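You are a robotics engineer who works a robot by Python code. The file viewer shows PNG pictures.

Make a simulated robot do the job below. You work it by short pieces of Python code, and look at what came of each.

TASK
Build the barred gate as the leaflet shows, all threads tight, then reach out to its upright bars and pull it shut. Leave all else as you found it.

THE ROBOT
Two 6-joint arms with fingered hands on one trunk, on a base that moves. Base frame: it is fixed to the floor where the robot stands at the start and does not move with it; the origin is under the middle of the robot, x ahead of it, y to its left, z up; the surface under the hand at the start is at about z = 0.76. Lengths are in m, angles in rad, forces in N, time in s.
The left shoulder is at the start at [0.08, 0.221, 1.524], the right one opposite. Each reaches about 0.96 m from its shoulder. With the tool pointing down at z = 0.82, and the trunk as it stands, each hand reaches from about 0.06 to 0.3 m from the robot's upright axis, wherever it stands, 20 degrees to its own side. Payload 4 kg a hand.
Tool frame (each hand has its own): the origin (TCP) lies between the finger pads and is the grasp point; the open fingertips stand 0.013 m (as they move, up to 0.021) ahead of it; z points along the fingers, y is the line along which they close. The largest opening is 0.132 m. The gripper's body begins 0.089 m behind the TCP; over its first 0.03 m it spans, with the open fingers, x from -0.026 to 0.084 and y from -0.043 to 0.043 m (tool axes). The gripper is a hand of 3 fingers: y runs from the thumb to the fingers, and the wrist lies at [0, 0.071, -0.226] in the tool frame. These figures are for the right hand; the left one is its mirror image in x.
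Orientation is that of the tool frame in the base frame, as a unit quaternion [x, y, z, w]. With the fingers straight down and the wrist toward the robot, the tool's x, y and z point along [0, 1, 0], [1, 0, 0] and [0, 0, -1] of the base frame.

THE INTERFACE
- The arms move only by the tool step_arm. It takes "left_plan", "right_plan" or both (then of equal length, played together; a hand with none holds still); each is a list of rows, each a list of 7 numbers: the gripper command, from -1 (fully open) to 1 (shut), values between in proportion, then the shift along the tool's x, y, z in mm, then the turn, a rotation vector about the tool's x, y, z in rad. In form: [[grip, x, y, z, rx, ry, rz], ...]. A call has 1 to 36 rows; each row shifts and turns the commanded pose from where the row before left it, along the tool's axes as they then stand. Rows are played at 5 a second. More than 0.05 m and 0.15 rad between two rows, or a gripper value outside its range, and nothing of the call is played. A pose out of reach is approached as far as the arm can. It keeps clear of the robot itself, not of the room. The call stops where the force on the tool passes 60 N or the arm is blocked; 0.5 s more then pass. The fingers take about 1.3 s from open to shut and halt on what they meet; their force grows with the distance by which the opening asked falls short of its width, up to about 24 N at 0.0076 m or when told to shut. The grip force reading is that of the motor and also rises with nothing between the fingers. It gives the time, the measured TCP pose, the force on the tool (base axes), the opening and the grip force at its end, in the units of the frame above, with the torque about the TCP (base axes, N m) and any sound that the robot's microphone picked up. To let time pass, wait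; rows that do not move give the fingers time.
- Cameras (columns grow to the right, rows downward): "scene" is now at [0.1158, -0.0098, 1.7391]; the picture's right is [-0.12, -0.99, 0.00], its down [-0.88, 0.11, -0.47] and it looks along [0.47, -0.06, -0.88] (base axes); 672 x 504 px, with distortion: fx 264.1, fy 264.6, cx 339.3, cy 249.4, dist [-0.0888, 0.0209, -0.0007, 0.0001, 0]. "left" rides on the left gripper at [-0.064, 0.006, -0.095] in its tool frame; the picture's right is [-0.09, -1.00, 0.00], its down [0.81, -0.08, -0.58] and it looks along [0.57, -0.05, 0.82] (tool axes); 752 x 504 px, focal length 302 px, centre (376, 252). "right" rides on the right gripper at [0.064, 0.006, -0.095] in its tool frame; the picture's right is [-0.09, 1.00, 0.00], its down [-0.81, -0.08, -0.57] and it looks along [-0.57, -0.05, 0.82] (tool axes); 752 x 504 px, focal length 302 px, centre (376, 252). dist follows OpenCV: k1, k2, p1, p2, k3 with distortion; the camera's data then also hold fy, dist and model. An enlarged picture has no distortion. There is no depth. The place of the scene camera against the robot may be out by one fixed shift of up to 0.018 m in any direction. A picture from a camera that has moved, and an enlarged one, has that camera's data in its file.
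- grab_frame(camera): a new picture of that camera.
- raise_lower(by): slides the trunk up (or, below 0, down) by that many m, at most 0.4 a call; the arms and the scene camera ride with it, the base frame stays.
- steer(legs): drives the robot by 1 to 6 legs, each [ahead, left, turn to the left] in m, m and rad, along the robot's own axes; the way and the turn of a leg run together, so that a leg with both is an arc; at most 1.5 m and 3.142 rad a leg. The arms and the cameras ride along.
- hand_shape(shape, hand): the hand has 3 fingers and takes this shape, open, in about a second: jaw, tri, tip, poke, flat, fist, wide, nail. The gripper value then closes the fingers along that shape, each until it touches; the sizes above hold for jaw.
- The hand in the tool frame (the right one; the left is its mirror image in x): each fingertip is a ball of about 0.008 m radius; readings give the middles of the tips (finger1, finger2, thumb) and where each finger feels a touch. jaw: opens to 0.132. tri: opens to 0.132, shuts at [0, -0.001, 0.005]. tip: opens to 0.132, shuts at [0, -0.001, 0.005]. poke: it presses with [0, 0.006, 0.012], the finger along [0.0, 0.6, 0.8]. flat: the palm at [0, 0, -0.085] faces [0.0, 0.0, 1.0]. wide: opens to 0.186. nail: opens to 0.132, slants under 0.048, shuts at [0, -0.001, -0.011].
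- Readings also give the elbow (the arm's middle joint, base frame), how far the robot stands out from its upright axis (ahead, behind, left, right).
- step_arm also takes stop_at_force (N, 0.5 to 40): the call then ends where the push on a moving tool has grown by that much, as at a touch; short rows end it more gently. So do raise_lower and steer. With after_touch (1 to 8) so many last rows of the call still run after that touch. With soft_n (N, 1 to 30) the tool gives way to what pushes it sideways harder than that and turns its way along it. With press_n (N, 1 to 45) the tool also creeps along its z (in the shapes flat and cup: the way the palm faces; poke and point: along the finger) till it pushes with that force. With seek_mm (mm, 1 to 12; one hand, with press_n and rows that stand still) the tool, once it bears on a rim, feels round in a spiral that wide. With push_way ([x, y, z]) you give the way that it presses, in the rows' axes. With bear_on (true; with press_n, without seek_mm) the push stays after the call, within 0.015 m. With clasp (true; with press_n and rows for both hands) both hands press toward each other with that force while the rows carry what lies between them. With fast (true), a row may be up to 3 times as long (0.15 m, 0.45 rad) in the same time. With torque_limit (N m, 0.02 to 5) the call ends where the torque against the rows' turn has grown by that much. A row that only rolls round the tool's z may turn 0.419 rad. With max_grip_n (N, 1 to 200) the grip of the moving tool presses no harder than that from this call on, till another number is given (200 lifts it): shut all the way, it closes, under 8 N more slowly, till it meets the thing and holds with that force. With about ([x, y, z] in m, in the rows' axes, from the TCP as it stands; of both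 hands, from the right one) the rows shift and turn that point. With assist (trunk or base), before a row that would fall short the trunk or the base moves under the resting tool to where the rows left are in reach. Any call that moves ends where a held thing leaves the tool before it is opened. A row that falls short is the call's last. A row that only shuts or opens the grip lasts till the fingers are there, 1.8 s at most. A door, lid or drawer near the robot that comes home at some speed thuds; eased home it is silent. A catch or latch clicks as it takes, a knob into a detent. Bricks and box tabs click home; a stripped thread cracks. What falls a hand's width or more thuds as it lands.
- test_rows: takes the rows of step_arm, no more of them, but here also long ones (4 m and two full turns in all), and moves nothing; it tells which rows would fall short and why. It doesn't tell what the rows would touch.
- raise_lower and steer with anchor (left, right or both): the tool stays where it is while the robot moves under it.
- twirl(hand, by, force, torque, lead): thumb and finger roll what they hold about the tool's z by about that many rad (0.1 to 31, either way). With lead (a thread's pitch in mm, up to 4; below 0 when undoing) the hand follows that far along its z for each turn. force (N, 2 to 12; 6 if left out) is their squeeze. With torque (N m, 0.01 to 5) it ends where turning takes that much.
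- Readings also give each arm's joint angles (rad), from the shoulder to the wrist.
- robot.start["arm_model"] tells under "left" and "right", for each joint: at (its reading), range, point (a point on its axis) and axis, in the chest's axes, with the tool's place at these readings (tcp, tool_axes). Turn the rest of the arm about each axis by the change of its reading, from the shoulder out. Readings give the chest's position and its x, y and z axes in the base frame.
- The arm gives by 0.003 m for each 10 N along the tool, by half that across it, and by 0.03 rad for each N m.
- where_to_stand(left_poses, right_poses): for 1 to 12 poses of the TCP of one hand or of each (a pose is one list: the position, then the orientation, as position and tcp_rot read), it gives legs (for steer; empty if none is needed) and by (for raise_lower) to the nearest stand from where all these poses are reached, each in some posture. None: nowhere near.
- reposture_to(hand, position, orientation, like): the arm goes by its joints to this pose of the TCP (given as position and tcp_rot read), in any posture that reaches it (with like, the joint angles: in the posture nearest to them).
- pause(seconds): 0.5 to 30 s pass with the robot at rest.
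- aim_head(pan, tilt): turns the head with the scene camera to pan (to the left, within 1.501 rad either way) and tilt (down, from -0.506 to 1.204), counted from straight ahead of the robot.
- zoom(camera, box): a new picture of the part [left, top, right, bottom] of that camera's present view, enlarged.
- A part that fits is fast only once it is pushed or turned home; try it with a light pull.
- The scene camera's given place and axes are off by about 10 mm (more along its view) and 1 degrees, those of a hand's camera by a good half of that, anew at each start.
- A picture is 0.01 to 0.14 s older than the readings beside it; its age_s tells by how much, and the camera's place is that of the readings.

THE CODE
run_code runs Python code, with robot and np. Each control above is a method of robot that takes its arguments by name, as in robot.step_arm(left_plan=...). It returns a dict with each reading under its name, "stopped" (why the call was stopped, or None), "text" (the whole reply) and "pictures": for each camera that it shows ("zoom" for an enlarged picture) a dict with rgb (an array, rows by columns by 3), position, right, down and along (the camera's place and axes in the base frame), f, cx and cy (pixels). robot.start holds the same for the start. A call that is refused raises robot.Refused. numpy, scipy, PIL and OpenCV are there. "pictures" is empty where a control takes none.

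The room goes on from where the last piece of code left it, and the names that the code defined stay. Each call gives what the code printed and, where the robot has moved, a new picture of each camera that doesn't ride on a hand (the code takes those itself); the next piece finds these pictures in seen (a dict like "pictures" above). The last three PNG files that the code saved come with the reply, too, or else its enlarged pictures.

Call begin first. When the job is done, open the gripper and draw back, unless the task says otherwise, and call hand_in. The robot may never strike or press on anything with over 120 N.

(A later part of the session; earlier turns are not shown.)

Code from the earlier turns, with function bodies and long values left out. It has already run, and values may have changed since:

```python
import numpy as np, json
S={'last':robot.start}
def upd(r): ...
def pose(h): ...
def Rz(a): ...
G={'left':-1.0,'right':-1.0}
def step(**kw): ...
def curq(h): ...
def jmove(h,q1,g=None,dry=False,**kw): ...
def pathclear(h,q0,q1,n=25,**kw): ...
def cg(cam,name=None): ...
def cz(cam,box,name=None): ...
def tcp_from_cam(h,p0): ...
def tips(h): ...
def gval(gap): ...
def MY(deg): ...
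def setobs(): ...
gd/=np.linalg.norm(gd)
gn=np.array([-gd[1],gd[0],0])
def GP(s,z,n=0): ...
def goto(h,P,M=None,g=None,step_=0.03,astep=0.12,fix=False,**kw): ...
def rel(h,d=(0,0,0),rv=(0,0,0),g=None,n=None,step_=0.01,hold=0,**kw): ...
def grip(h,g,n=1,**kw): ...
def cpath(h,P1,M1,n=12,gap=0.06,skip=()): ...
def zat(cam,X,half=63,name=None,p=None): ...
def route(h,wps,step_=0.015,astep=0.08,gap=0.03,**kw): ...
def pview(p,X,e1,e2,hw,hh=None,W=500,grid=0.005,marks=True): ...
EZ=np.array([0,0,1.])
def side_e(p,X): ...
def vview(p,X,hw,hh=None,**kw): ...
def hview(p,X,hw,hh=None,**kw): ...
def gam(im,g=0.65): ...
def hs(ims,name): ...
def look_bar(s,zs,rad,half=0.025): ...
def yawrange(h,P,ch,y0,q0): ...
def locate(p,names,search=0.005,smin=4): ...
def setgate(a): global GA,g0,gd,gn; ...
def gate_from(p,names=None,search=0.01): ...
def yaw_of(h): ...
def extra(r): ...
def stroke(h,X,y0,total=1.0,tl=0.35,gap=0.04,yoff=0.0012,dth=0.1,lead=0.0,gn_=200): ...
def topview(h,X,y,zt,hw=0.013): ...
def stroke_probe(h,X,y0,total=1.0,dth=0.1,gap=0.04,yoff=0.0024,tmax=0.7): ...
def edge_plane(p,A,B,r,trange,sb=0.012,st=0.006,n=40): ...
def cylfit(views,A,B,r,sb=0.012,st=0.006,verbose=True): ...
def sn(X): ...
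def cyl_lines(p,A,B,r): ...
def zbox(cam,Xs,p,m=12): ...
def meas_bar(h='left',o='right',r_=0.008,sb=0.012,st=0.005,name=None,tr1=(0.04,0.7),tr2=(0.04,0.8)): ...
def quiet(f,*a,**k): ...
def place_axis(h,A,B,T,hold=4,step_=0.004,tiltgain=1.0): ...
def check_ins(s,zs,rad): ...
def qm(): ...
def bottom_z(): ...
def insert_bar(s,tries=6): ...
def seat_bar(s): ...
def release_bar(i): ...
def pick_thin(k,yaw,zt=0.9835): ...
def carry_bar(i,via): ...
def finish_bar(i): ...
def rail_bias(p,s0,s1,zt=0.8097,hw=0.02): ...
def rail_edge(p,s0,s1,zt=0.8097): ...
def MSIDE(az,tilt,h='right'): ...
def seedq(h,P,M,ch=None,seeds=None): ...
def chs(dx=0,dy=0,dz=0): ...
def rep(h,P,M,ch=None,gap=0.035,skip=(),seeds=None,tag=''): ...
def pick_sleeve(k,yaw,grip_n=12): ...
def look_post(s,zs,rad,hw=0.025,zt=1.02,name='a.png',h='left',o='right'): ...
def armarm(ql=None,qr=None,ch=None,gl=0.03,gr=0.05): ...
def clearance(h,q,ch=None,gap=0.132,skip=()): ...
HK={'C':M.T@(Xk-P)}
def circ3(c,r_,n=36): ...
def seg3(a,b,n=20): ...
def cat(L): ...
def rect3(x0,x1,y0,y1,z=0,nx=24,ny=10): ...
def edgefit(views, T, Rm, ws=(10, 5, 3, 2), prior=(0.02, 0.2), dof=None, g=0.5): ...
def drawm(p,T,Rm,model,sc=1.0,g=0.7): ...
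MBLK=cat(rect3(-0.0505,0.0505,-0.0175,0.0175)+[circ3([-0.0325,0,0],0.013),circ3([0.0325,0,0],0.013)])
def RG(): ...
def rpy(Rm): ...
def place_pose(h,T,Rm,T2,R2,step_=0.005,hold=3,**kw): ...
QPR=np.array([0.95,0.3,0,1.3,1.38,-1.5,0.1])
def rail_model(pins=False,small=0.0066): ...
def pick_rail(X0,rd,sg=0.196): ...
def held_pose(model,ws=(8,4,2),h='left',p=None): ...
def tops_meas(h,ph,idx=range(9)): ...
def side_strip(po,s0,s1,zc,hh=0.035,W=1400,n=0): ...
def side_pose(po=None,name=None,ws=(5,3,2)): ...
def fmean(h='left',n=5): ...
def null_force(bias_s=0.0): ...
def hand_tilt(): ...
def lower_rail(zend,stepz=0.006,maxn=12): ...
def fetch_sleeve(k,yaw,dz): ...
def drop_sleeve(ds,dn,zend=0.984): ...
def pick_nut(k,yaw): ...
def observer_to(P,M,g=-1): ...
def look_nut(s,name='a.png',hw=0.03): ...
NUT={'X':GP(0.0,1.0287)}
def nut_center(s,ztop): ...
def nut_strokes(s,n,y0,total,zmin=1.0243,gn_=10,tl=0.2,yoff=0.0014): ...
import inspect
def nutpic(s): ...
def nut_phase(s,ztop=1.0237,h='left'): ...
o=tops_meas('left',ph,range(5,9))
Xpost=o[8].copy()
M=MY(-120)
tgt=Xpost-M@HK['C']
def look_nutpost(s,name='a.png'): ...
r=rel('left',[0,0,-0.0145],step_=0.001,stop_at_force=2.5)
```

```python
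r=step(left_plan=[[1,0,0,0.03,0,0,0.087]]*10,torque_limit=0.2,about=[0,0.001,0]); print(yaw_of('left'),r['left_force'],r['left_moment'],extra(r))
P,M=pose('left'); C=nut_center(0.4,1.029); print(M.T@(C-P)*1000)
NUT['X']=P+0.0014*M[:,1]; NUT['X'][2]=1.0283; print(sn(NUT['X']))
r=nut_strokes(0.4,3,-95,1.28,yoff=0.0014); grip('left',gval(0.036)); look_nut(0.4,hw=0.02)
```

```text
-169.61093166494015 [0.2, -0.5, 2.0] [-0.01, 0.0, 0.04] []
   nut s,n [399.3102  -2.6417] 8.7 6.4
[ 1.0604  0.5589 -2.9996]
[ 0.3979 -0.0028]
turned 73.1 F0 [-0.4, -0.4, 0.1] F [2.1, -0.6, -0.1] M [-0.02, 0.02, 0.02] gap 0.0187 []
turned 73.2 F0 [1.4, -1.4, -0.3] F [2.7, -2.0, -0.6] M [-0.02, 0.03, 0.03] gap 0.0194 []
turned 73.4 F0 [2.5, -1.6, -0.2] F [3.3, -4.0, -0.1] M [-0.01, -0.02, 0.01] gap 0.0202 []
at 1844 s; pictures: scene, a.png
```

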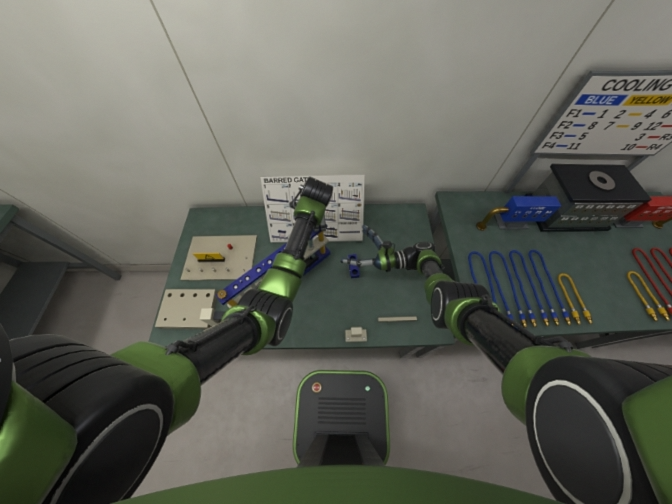

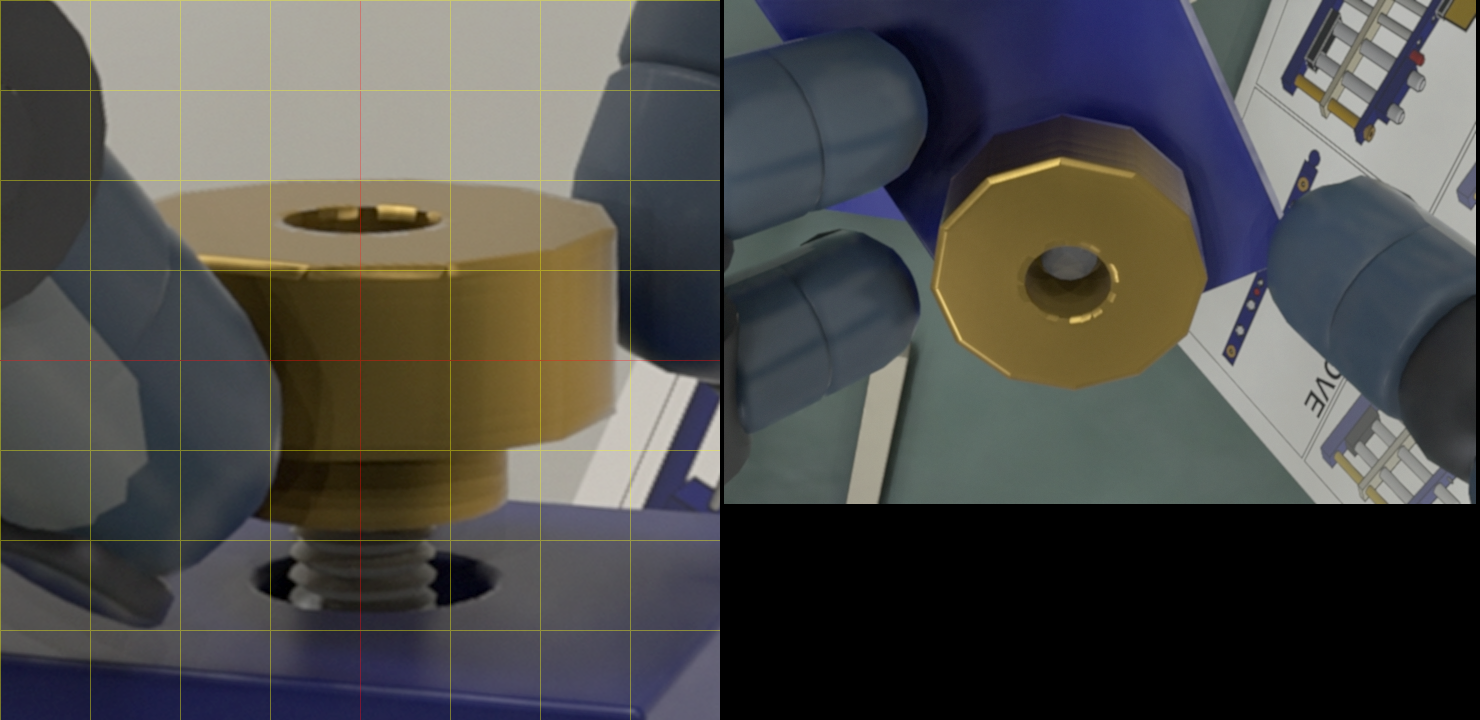

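```python
C=nut_center(0.4,1.0282); z_=NUT['X'][2]
NUT['X']=GP(0.3995,z_,sn(NUT['X'])[1]); 
r=nut_strokes(0.4,8,-95,1.28,yoff=0.0016); grip('left',gval(0.036)); look_nut(0.4,hw=0.02); C=nut_center(0.4,1.0265)
```

```text
nut s,n [398.9219  -3.1287] 8.6 5.8
turned 73.7 F0 [1.0, -1.5, 0.1] F [2.8, -1.1, -0.3] M [0.01, 0.01, 0.04] gap 0.0196 []
turned 73.1 F0 [-0.4, 0.0, -0.6] F [-0.6, 1.1, 0.3] M [0.01, 0.01, 0.0] gap 0.0204 []
turned 73.5 F0 [0.8, -1.3, -1.0] F [1.2, -4.2, 0.1] M [-0.04, -0.02, 0.04] gap 0.0184 []
turned 73.0 F0 [-0.7, -0.4, 0.8] F [0.9, 1.2, 0.6] M [0.01, 0.02, 0.06] gap 0.0192 []
turned 73.1 F0 [-0.3, -0.3, 0.9] F [-0.7, -2.2, 0.0] M [-0.02, -0.01, 0.06] gap 0.0175 []
turned 72.9 F0 [-1.5, -0.1, 0.5] F [2.0, 0.5, 0.1] M [0.0, -0.03, 0.02] gap 0.0202 []
turned 73.2 F0 [0.3, -1.1, -0.3] F [2.2, -4.4, -0.1] M [-0.01, -0.01, 0.06] gap 0.0219 []
turned 73.1 F0 [0.6, -2.2, -0.1] F [5.3, -4.0, 0.4] M [-0.01, -0.04, 0.04] gap 0.0193 []
   nut s,n [398.7231  -2.043 ] 8.8 5.5
at 1918 s; pictures: scene, a.png
```

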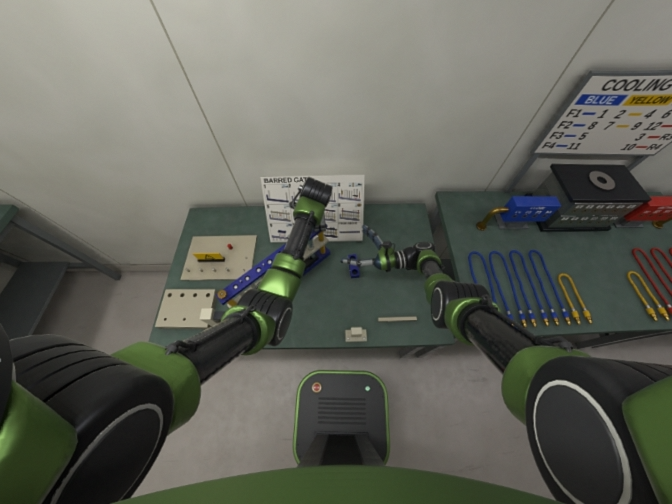

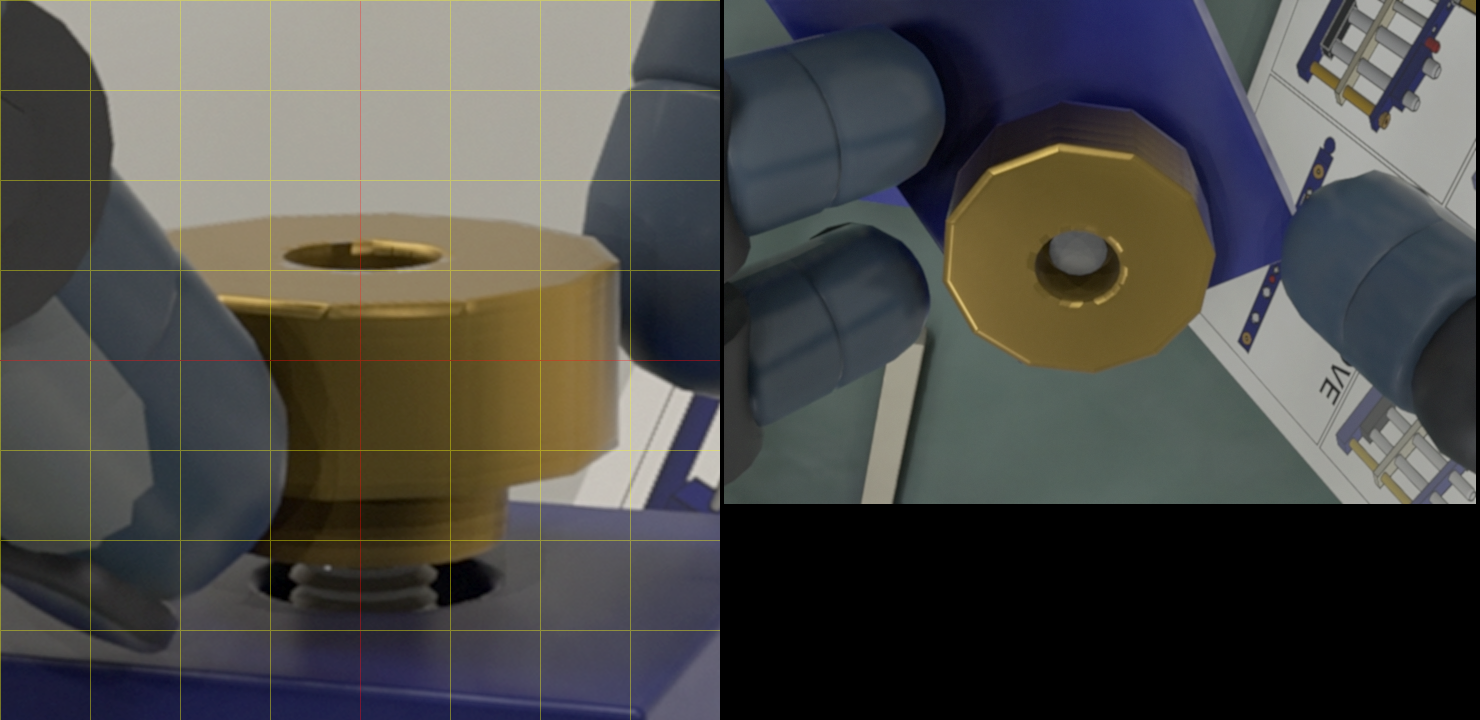

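```python
z_=NUT['X'][2]; NUT['X']=GP(0.4000,z_,sn(NUT['X'])[1]); 
r=nut_strokes(0.4,12,-95,1.28,yoff=0.0016,zmin=1.0246); grip('left',gval(0.036)); look_nut(0.4,hw=0.02); C=nut_center(0.4,1.0237)
```

```text
turned 73.2 F0 [-0.4, -0.1, 0.3] F [1.6, -1.1, -0.2] M [0.02, 0.03, 0.05] gap 0.0205 []
turned 73.1 F0 [1.8, -1.7, 0.4] F [4.5, -6.4, 0.2] M [-0.01, -0.02, 0.08] gap 0.0188 []
turned 73.0 F0 [-0.9, -0.4, -0.6] F [3.1, -0.2, -0.4] M [-0.04, -0.03, 0.02] gap 0.0183 []
turned 73.0 F0 [1.3, -0.8, 0.0] F [3.2, -5.6, -0.4] M [-0.04, -0.01, 0.02] gap 0.018 []
turned 73.2 F0 [0.5, -1.4, 0.0] F [2.1, -3.4, 0.0] M [0.0, -0.01, 0.02] gap 0.0183 []
turned 73.0 F0 [-0.3, -0.9, 0.8] F [2.1, -2.9, 0.6] M [0.0, -0.03, 0.04] gap 0.0208 []
turned 73.4 F0 [-0.3, -0.7, 0.5] F [1.1, -2.2, -0.1] M [0.01, 0.02, 0.07] gap 0.0213 []
turned 73.2 F0 [0.6, 1.1, -0.5] F [-1.4, 0.2, 0.2] M [0.01, -0.01, 0.06] gap 0.02 []
turned 60.0 F0 [1.1, -3.0, -0.5] F [1.1, -1.1, -0.8] M [-0.04, 0.0, 0.06] gap 0.019 ['stopped in row 10 (left hand): the torque grew by the amount asked; the commanded pose is now the measured one']
   nut s,n [397.7478  -2.227 ] 8.7 7.1
at 2000 s; pictures: scene, a.png
```

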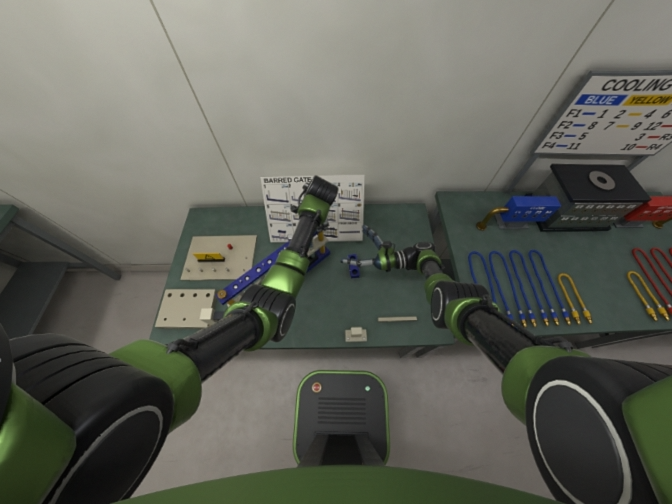

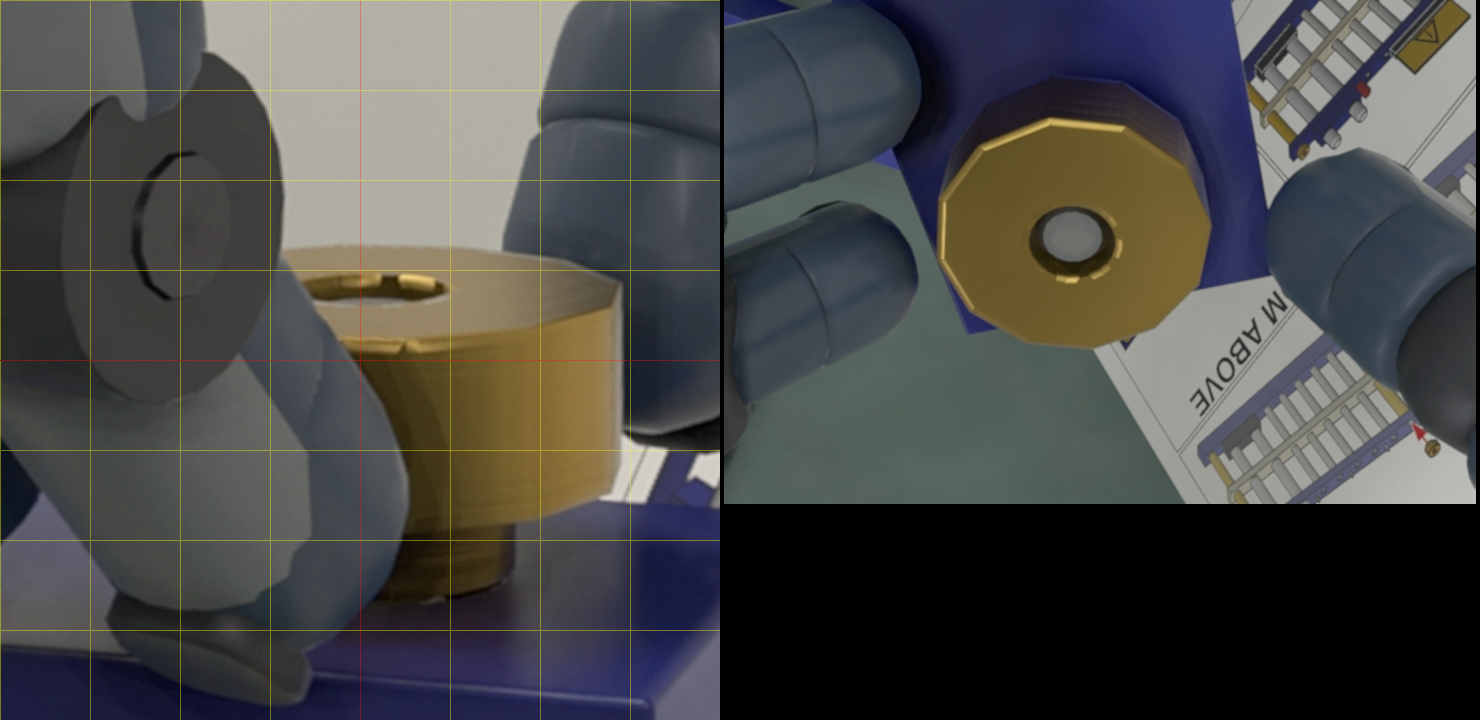

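```python
X=NUT['X'].copy(); X[2]=1.0246
def tighten(s,X,y0,tmax,total=1.0,yoff=0.0016):
    r=grip('left',gval(0.046)); r=goto('left',X+[0,0,0.03],MY(-125),step_=0.01); a,C,za=nut_phase(s)
    r=goto('left',X+[0,0,0.03]-yoff*MY(y0)[:,1],MY(y0)); r=grip('left',gval(0.038)); r=goto('left',X-yoff*MY(y0)[:,1],MY(y0),step_=0.005,stop_at_force=4); print(r['stopped'])
    r=stroke_probe('left',X,y0,total=total,dth=0.06,gap=0.038,yoff=yoff,tmax=tmax)
    r=grip('left',gval(0.046)); r=rel('left',[0,0,0.03],step_=0.008); r=goto('left',X+[0,0,0.03],MY(-125)); b,C,zb=nut_phase(s)
    print('turned cw',round((a-b)%30,1)); return za,zb
za,zb=tighten(0.4,X,-100,0.42)
look_nut(0.4,hw=0.02)
```

```text
phase 9.1 amp 0.18 R 13.8 n 115 s,n [399.4  -1. ]
None
grip 0.0191 [2.7, -2.9, -1.9] [-0.05, -0.03, -0.01] [[-0.012, 0.017, 0.005], [0.0121, 0.0168, 0.0051], [0.0006, -0.016, 0.0028]]
[(-103, 0.11, [3.2, -1.0]), (-106, 0.28, [2.9, -2.7]), (-109, 0.34, [3.5, -2.4]), (-113, 0.38, [4.7, -4.1]), (-116, 0.52, [3.8, -4.9])]
   phase 8.8 amp 0.19 R 13.75 n 116 s,n [399.3  -3.6]
turned cw 0.3
at 2020 s; pictures: scene, a.png
```

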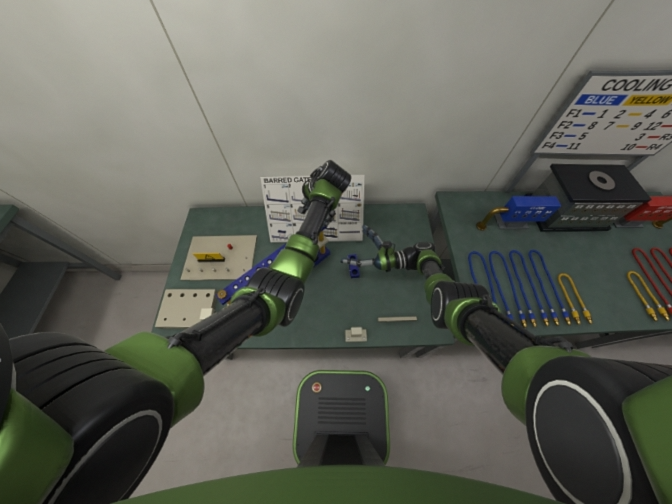

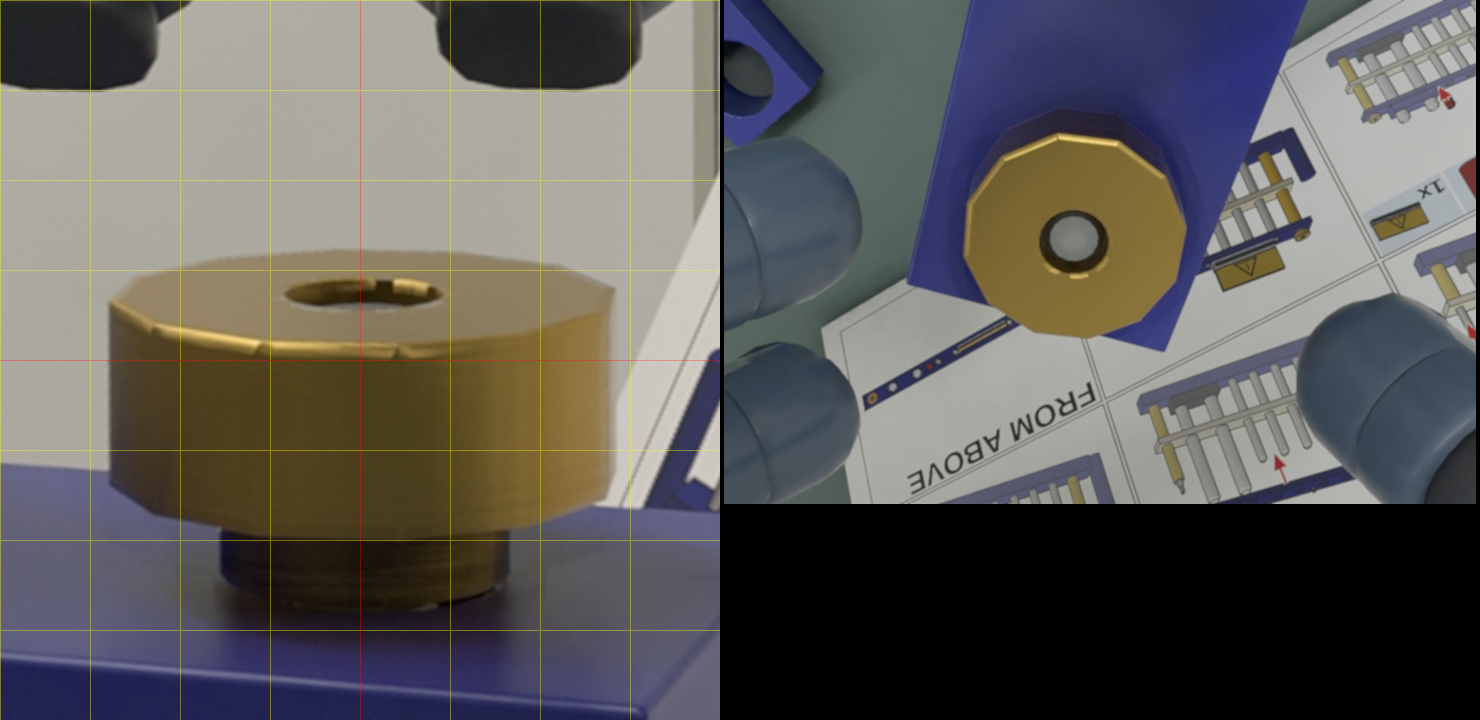

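```python
r=rel('left',[0,0,0.06],step_=0.015)
r=route('left',[((0.70,-0.28,1.14),-115)],gap=0.046)
print(armarm(gr=0.132))
p=cg('left'); hs([gam(p['rgb'],0.9)],'a.png')
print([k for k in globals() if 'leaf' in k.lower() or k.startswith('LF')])
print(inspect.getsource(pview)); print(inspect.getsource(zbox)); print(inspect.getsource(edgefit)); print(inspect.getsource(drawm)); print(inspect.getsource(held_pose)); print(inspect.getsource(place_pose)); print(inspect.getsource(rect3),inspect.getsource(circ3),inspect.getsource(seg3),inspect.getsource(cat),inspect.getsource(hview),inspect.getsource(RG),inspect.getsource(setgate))
```

```text
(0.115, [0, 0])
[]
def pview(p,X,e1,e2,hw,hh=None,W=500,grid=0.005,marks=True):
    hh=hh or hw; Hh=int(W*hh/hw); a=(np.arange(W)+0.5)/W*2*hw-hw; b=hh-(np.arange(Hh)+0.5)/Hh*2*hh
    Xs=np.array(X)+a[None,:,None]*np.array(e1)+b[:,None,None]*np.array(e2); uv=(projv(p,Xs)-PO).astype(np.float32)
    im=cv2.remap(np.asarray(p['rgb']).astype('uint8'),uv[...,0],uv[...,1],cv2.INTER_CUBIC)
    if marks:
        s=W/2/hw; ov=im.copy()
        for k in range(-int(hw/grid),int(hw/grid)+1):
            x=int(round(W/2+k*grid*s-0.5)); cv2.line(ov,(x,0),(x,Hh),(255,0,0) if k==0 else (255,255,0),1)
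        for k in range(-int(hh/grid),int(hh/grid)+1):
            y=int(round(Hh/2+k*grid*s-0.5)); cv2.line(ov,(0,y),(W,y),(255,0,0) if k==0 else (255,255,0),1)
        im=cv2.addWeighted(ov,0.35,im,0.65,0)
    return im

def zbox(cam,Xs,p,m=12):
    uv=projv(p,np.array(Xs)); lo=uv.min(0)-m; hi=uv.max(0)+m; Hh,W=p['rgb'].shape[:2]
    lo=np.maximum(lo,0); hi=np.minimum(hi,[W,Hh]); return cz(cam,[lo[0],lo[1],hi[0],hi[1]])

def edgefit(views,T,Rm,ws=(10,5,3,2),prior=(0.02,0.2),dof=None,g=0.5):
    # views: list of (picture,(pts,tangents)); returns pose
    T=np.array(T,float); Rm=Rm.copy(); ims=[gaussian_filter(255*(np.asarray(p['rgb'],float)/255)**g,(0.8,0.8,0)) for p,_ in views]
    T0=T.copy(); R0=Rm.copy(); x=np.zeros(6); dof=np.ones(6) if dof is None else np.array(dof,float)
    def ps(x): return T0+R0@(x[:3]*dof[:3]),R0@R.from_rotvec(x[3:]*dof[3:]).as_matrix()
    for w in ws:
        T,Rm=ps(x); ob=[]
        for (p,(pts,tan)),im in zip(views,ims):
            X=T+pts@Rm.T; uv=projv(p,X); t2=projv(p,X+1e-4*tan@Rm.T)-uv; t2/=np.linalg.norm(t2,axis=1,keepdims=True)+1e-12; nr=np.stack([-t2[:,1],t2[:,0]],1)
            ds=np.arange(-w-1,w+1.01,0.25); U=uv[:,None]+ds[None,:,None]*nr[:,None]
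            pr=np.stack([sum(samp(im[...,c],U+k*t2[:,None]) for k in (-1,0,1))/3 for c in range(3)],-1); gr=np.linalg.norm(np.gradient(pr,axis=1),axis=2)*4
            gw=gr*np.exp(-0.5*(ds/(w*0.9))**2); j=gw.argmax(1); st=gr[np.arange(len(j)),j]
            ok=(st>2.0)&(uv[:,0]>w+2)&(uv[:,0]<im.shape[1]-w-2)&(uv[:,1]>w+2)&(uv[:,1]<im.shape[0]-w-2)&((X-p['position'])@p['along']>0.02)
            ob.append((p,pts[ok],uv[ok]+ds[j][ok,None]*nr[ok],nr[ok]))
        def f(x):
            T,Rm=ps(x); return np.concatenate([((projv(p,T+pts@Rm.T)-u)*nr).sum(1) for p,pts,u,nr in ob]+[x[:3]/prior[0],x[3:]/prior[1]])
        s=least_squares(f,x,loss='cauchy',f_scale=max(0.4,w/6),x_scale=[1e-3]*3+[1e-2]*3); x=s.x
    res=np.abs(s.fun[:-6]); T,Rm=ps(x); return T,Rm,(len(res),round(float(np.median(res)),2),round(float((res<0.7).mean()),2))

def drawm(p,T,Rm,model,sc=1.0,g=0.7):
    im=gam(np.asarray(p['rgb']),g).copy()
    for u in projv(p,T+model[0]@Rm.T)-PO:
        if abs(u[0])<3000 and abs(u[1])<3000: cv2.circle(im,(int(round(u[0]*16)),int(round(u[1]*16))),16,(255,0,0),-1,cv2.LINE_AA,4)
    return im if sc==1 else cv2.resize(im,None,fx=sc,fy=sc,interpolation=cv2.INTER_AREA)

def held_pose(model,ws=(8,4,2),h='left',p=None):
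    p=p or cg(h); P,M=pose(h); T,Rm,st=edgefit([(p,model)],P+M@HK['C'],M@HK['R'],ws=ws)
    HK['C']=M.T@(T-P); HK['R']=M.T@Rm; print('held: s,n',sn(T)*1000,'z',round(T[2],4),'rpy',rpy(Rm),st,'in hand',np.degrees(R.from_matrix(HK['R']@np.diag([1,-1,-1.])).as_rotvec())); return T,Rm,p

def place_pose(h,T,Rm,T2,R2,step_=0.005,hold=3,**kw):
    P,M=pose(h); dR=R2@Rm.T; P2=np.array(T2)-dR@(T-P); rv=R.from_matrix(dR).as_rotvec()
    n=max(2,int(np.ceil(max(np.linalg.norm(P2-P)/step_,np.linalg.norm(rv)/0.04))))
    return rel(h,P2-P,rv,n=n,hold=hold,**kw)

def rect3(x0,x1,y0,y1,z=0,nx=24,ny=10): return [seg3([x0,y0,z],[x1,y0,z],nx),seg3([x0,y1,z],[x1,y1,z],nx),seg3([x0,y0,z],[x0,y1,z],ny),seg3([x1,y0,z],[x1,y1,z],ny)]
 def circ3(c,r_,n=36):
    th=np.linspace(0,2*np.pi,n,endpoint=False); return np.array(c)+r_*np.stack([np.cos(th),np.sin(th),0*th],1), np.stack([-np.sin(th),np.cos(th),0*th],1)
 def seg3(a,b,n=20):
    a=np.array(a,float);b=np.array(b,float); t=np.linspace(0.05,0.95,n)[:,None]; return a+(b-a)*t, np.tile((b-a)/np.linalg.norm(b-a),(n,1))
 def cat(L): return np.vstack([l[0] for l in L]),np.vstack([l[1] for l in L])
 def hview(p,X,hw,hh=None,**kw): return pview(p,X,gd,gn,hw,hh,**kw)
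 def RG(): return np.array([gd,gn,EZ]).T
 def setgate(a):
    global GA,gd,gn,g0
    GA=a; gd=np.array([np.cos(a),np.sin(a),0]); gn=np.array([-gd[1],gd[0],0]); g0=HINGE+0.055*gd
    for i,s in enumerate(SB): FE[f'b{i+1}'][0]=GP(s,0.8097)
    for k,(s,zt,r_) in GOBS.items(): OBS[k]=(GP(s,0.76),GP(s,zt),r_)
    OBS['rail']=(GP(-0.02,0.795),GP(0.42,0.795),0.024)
at 2023 s; pictures: scene, a.png
```

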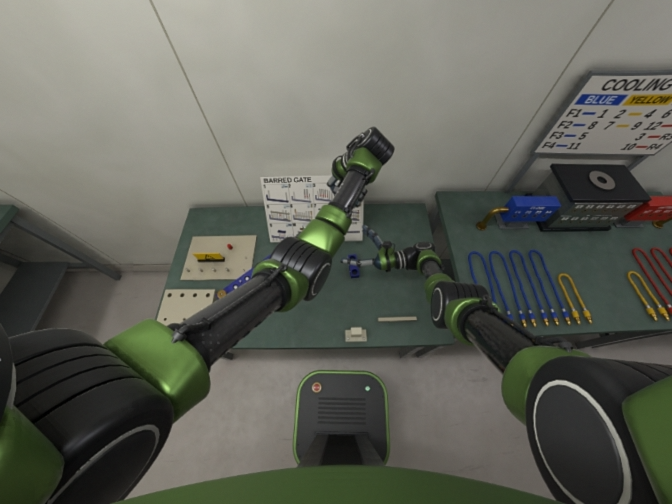

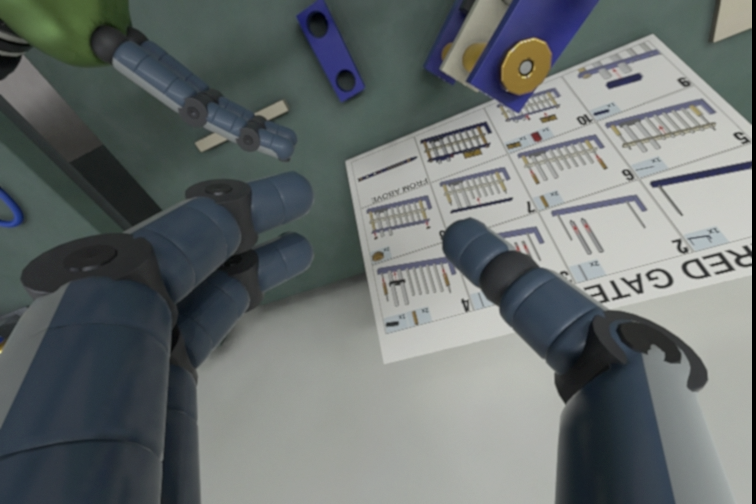

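```python
za=cz('left',[560,30,700,124]); zb=cz('left',[410,105,510,172]); zc=cz('left',[485,75,585,150]); zd=cz('left',[345,135,445,205])
rot=lambda z: np.ascontiguousarray(np.asarray(z['rgb'])[::-1,::-1])
hs([gam(rot(za),1.0),gam(rot(zb),1.0)],'a.png'); hs([rot(zc),rot(zd)],'b.png')
```

```text
at 2023 s; pictures: a.png, b.png
```

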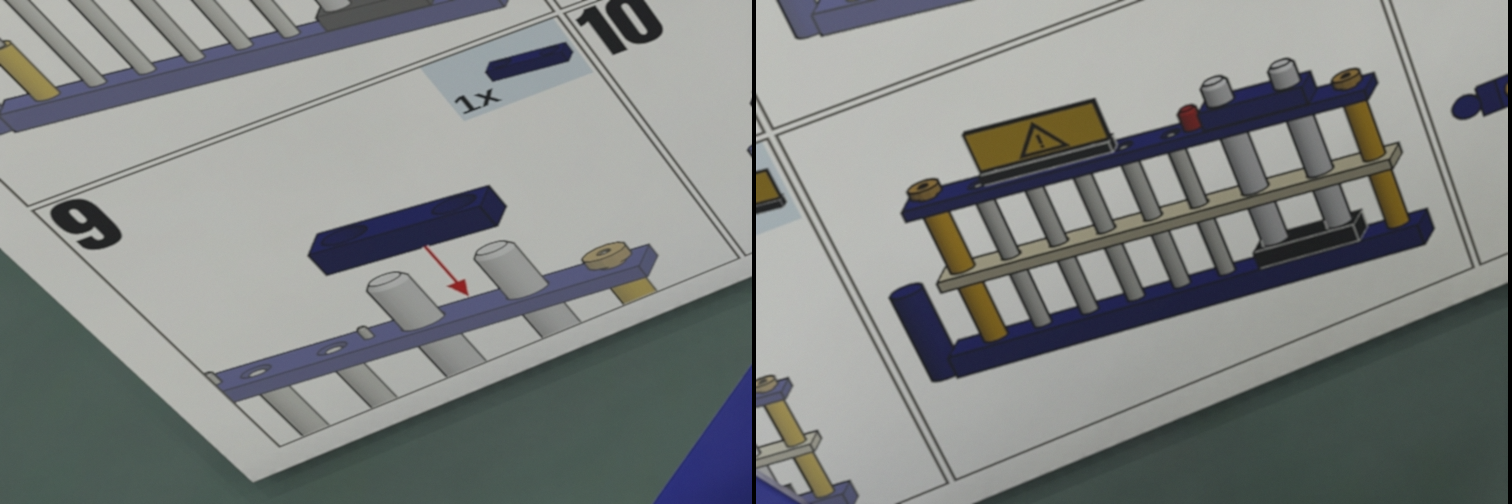

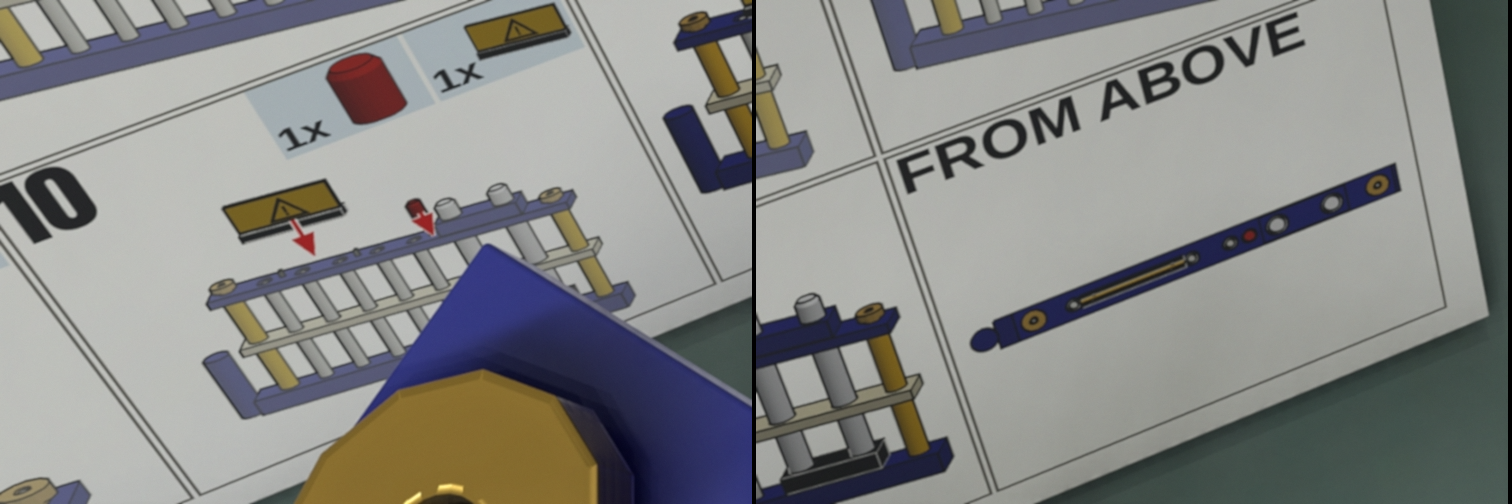

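```python
pl=cg('left'); pr=cg('right')
X0=np.array([0.61,-0.31,0.784])
zl=zat('left',X0,80,p=pl); zr=zat('right',X0,110,p=pr)
print(MBLK[0].min(0),MBLK[0].max(0))
EX=np.array([1.,0,0]);EY=np.array([0,1.,0])
hs([gam(pview(zl,X0,EX,EY,0.07,0.045,W=750,grid=0.01),0.7),gam(pview(zr,X0,EX,EY,0.07,0.045,W=750,grid=0.01),0.7)],'a.png')
hs([gam(zl['rgb'],0.7),gam(zr['rgb'],0.7)],'b.png')
```

```text
[-0.0505 -0.0175  0.    ] [0.0505 0.0175 0.    ]
at 2023 s; pictures: a.png, b.png
```

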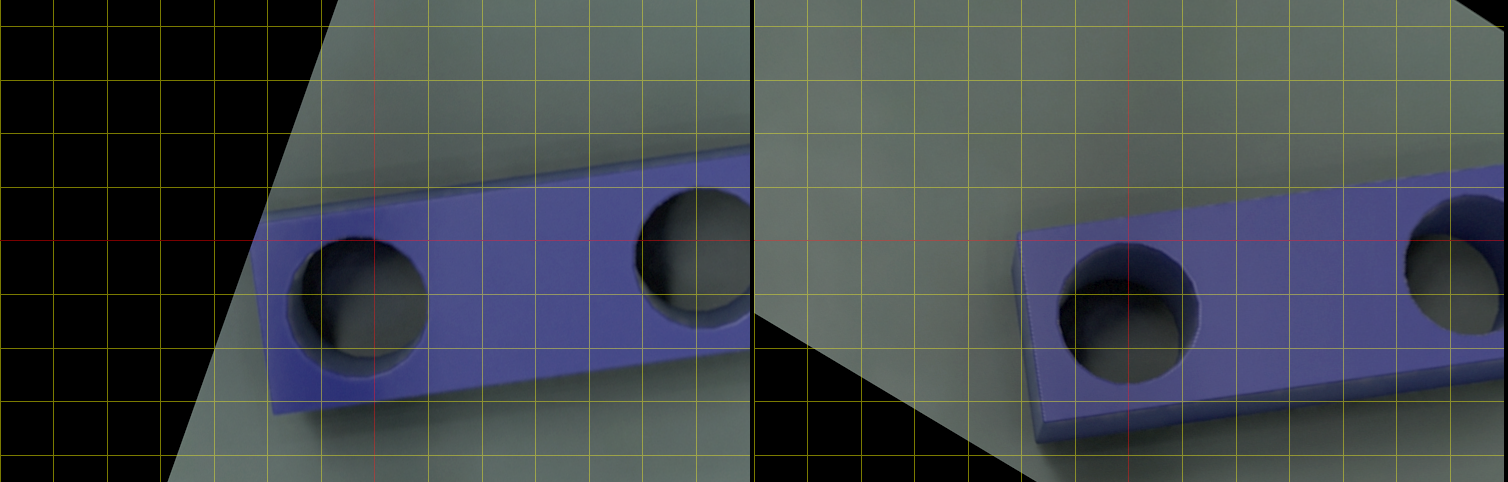

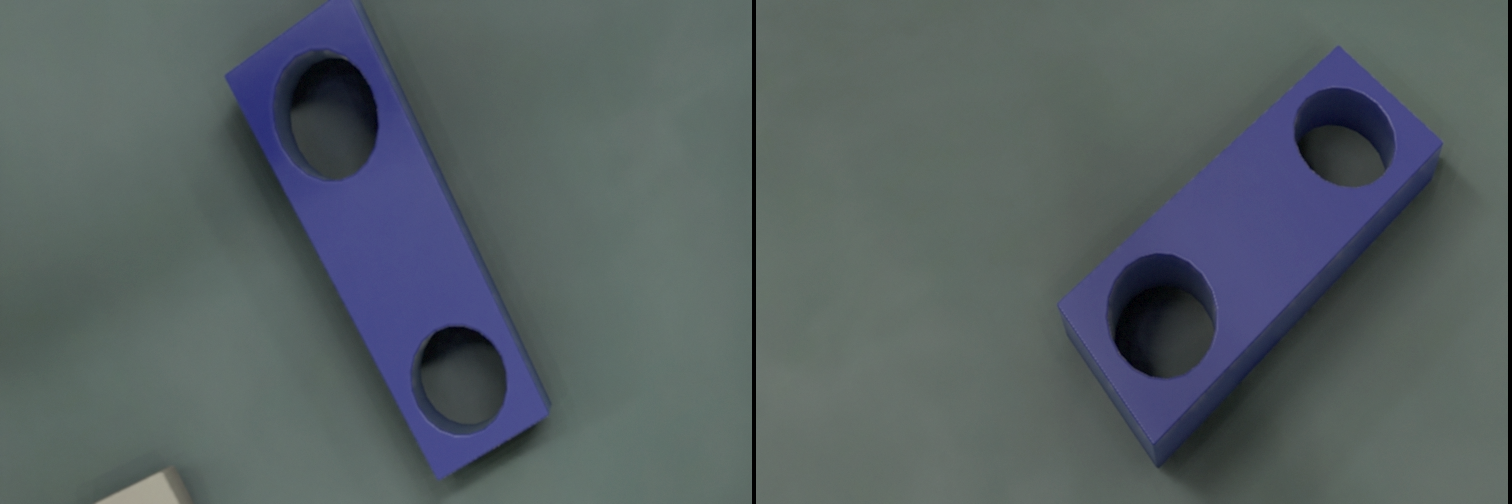

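```python
T0=np.array([0.641,-0.318,0.784]); R0=Rz(np.radians(8))
for v in ([(zl,MBLK)],[(zr,MBLK)],[(zl,MBLK),(zr,MBLK)]):
    T,Rm,st=edgefit(v,T0,R0,ws=(20,10,5,3,2),dof=[1,1,1,0,0,1]); print(T,np.degrees(np.arctan2(Rm[1,0],Rm[0,0])),st)
TB,RB=T,Rm
# thickness: fit the bottom edge seen from the right camera
e=pview(zr,TB-0.0175*RB[:,1]-[0,0,0.01],RB[:,0],EZ,0.06,0.025,W=1200,grid=0.005)
hs([gam(e,0.6)],'a.png')
for y in (-82,-172,-262): 
  for dz in (0,-0.1,-0.15,-0.2):
    rep('left',TB-[0,0,0.006],MY(y),ch=chs(0,0,dz),gap=0.06,skip=('blueblk',),tag=str((y,dz)))
print(MY(-90),MY(-135.5))
```

```text
[ 0.6394 -0.3169  0.7906] 7.940341354143289 (138, 0.3, 0.71)
[ 0.6416 -0.3196  0.7865] 7.935215059775234 (140, 0.44, 0.8)
[ 0.6422 -0.3181  0.7824] 7.964995597604824 (243, 0.97, 0.42)
   (-82, 0) left [ 0.642 -0.318  0.776] [-0.53  0.71  0.    0.21  2.6   1.24  2.5 ] 0.1143 0.064 ('table',)
   (-82, -0.1) left [ 0.642 -0.318  0.776] [-0.54  0.82  0.    0.21  2.61  1.41  2.43] 0.0593 0.028 ('table',)
   (-82, -0.15) left [ 0.642 -0.318  0.776] [-0.54  0.88  0.    0.21  2.62  1.5   2.39] 0.0353 0.016 ('table',)
   (-82, -0.2) left [ 0.642 -0.318  0.776] [-0.54  0.94  0.    0.21  2.61  1.6   2.35] 0.0138 0.006 ('table',)
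   (-172, 0) left [ 0.642 -0.318  0.776] [-0.51  0.64  0.    0.21  2.04  0.42  1.59] 0.06 0.041 ('table',)
   (-172, -0.1) left [ 0.642 -0.318  0.776] [-0.52  0.64  0.    0.45 -0.72 -0.63 -2.  ] 0.0 0.001 ('table',)
   (-172, -0.15) left [ 0.642 -0.318  0.776] [-0.52  0.5   0.    0.86 -0.55 -0.85 -2.23] 0.0 0.001 ('table',)
   (-172, -0.2) left [ 0.642 -0.318  0.776] [-0.52  0.45  0.    1.08 -0.48 -1.   -2.34] 0.0 0.001 ('table',)
   (-262, 0) left [ 0.642 -0.318  0.776] [-0.36  0.66  0.    0.21 -2.12  0.68 -1.85] 0.0724 0.048 ('table',)
   (-262, -0.1) left [ 0.642 -0.318  0.776] [-0.35  0.77  0.    0.21 -2.25  0.82 -1.67] 0.0103 0.007 ('table',)
   (-262, -0.15) left [ 0.642 -0.318  0.776] [-0.34  0.61  0.    0.68  0.72 -1.05  1.75] 0.0 0.001 ('table',)
   (-262, -0.2) left [ 0.642 -0.318  0.776] [-0.34  0.54  0.    0.95  0.66 -1.2   1.89] 0.0 0.001 ('table',)
[[ 1.  0.  0.]
 [ 0. -1.  0.]
 [ 0.  0. -1.]] [[ 0.7009 -0.7133  0.    ]
 [-0.7133 -0.7009  0.    ]
 [ 0.      0.     -1.    ]]
at 2023 s; pictures: a.png
```

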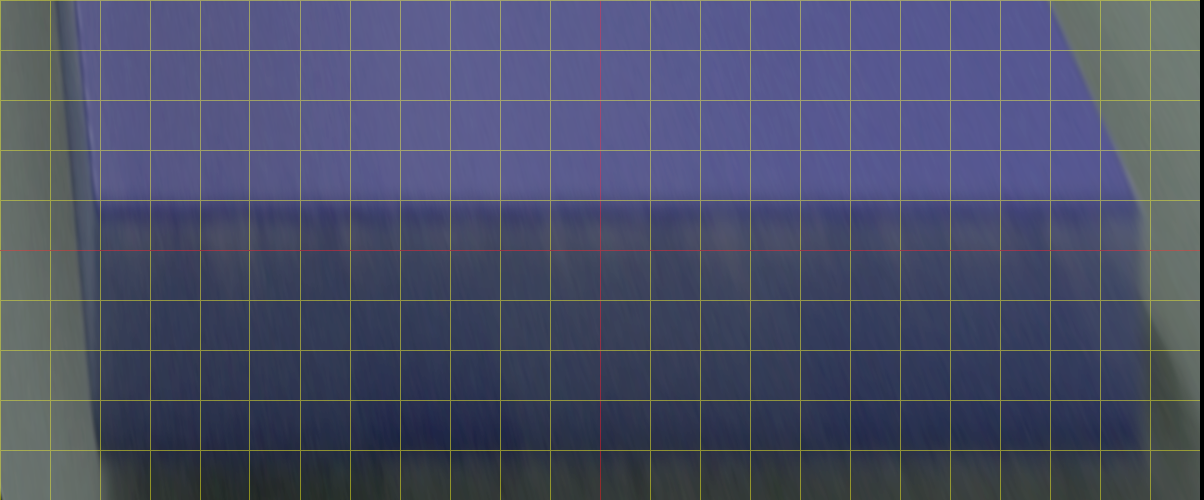

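```python
TB=np.array([0.6415,-0.318,0.784])
for dx,dy,dz in [(0,-0.15,-0.12),(0,-0.2,-0.12),(0.03,-0.15,-0.12),(0.03,-0.2,-0.12),(0.03,-0.15,-0.15),(0.03,-0.1,-0.17),(0.04,-0.2,-0.14)]:
    q=rep('left',TB+[0,0,0.03],MY(-82),ch=chs(dx,dy,dz),gap=0.06,skip=('blueblk',),tag=str((dx,dy,dz)))
    q=rep('left',TB-[0,0,0.006],MY(-82),ch=chs(dx,dy,dz),gap=0.06,skip=('blueblk',),tag=str((dx,dy,dz)))
```

```text
(0, -0.15, -0.12) left [ 0.642 -0.318  0.814] [-0.32  0.67  0.    0.57 -0.62 -1.59 -1.03] 0.0 0.039 ('table',)
   (0, -0.15, -0.12) left [ 0.642 -0.318  0.778] [-0.32  0.81  0.    0.21  2.51  1.39  2.25] 0.008 0.007 ('table',)
   (0, -0.2, -0.12) left [ 0.642 -0.318  0.814] [-0.23  0.6   0.    0.71 -0.64 -1.59 -1.13] 0.0 0.039 ('table',)
   (0, -0.2, -0.12) left [ 0.642 -0.318  0.778] [-0.23  0.76  0.    0.28 -0.66 -1.38 -0.97] 0.0 0.003 ('table',)
   (0.03, -0.15, -0.12) left [ 0.642 -0.318  0.814] [-0.33  0.53  0.    0.84 -0.62 -1.69 -1.08] 0.0 0.039 ('table',)
   (0.03, -0.15, -0.12) left [ 0.642 -0.318  0.778] [-0.33  0.6   0.    0.59 -0.61 -1.55 -0.98] 0.0 0.003 ('table',)
   (0.03, -0.2, -0.12) left [ 0.642 -0.318  0.814] [-0.24  0.47  0.    0.93 -0.64 -1.67 -1.17] 0.0 0.039 ('table',)
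   (0.03, -0.2, -0.12) left [ 0.642 -0.318  0.778] [-0.24  0.53  0.    0.72 -0.64 -1.55 -1.08] 0.0 0.003 ('table',)
   (0.03, -0.15, -0.15) left [ 0.642 -0.318  0.814] [-0.33  0.49  0.    0.98 -0.63 -1.78 -1.15] 0.0 0.039 ('table',)
   (0.03, -0.15, -0.15) left [ 0.642 -0.318  0.778] [-0.33  0.54  0.    0.8  -0.62 -1.67 -1.07] 0.0 0.003 ('table',)
   (0.03, -0.1, -0.17) left [ 0.642 -0.318  0.814] [-0.42  0.55  0.    0.95 -0.61 -1.85 -1.09] 0.0 0.039 ('table',)
   (0.03, -0.1, -0.17) left [ 0.642 -0.318  0.778] [-0.42  0.59  0.    0.78 -0.59 -1.74 -1.01] 0.0 0.003 ('table',)
   (0.04, -0.2, -0.14) left [ 0.642 -0.318  0.814] [-0.25  0.42  0.    1.07 -0.65 -1.75 -1.23] 0.0 0.039 ('table',)
   (0.04, -0.2, -0.14) left [ 0.642 -0.318  0.778] [-0.25  0.45  0.    0.91 -0.64 -1.64 -1.15] 0.0 0.003 ('table',)
at 2023 s; pictures: none, as the robot has not moved
```

```python
c=pathclear('right',curq('right'),QPR,gap=0.132); print(c)
r=jmove('right',QPR,g=gval(0.05)); print(extra(r))
r=route('left',[((0.62,-0.19,1.15),-100)],gap=0.046)
r=upd(robot.steer(legs=[[0.03,-0.15,0]])); print(extra(r),r['stopped'],pose('left')[0],pose('right')[0])
print(clearance('left',curq('left'),chs(0,0,-0.13),gap=0.132))
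r=upd(robot.raise_lower(by=-0.13)); print(extra(r),r['stopped'],pose('left')[0],pose('right')[0])
r=upd(robot.hand_shape(shape='jaw',hand='left')); G['left']=-1
r=grip('left',gval(0.07))
r=route('left',[((TB[0],TB[1],0.95),-82),((TB[0],TB[1],0.86),-82)],gap=0.07)
p=cg('left'); T,Rm,st=edgefit([(p,MBLK)],TB,Rz(np.radians(8)),ws=(10,5,3,2),dof=[1,1,1,0,0,1]); print(T,np.degrees(np.arctan2(Rm[1,0],Rm[0,0])),st)
hs([drawm(p,T,Rm,MBLK)],'a.png')
```

```text
(np.float64(0.11689286172334096), 'leafmid', 1)
path n 16 min [ 0.6125 -0.8667  0.9985] max [ 0.7025 -0.3161  1.1513]
[]
NOT OK (0.62, -0.19, 1.15) (np.float64(0.0051), (np.float64(0.06306930576559654), 'B7', 2), array([-0.3738,  0.5091,  0.    ,  1.4966, -0.7728, -2.0071, -1.7285]))
[] None [ 0.7317 -0.4326  1.1403] [ 0.6576 -1.0197  1.1489]
(np.float64(0.0882742474316653), 'leafmid', 2)
[] None [ 0.7313 -0.4309  1.0106] [ 0.6579 -1.0157  1.0223]
NOT OK (np.float64(0.6415), np.float64(-0.318), 0.95) (np.float64(0.0147), (np.float64(0.05886068780072318), 'toprail', 8), array([-0.3256,  0.4782,  0.    ,  1.3218, -0.6989, -2.0071, -1.3721]))
[ 0.6394 -0.3266  0.8096] 8.888975852204421 (14, 0.09, 1.0)
at 2034 s; pictures: scene, a.png
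```

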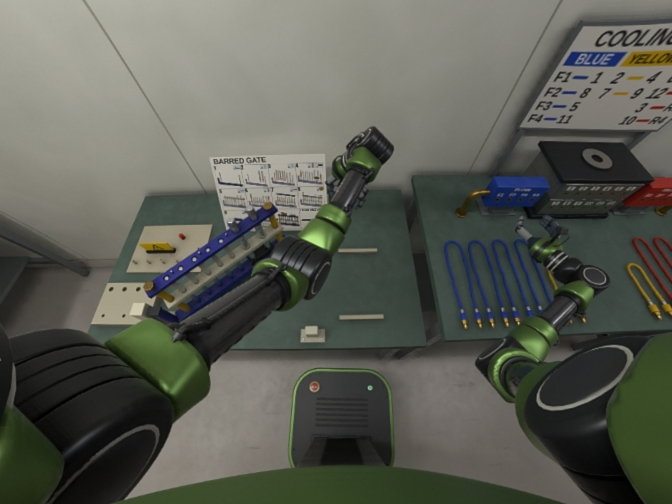

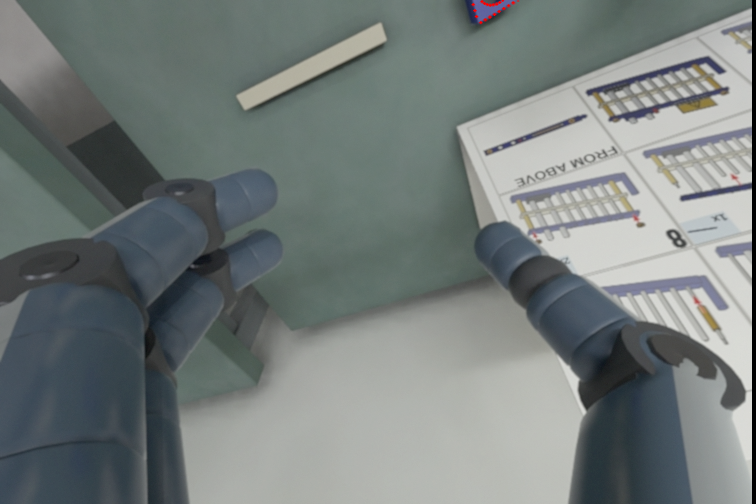

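```python
r=route('left',[((0.665,-0.36,0.93),-105),((TB[0],TB[1],0.865),-82)],gap=0.07); assert r is not None
p=cg('left'); T,Rm,st=edgefit([(p,MBLK)],TB,Rz(np.radians(8)),ws=(10,5,3,2),dof=[1,1,1,0,0,1]); print(T,np.degrees(np.arctan2(Rm[1,0],Rm[0,0])),st)
hs([drawm(p,T,Rm,MBLK)],'a.png'); print(S['last']['left_shape'],pose('left')[0])
```

```text
[ 0.6387 -0.3167  0.7857] 7.849923630300978 (140, 0.27, 0.86)
jaw [ 0.642  -0.3182  0.8649]
at 2038 s; pictures: scene, a.png
```

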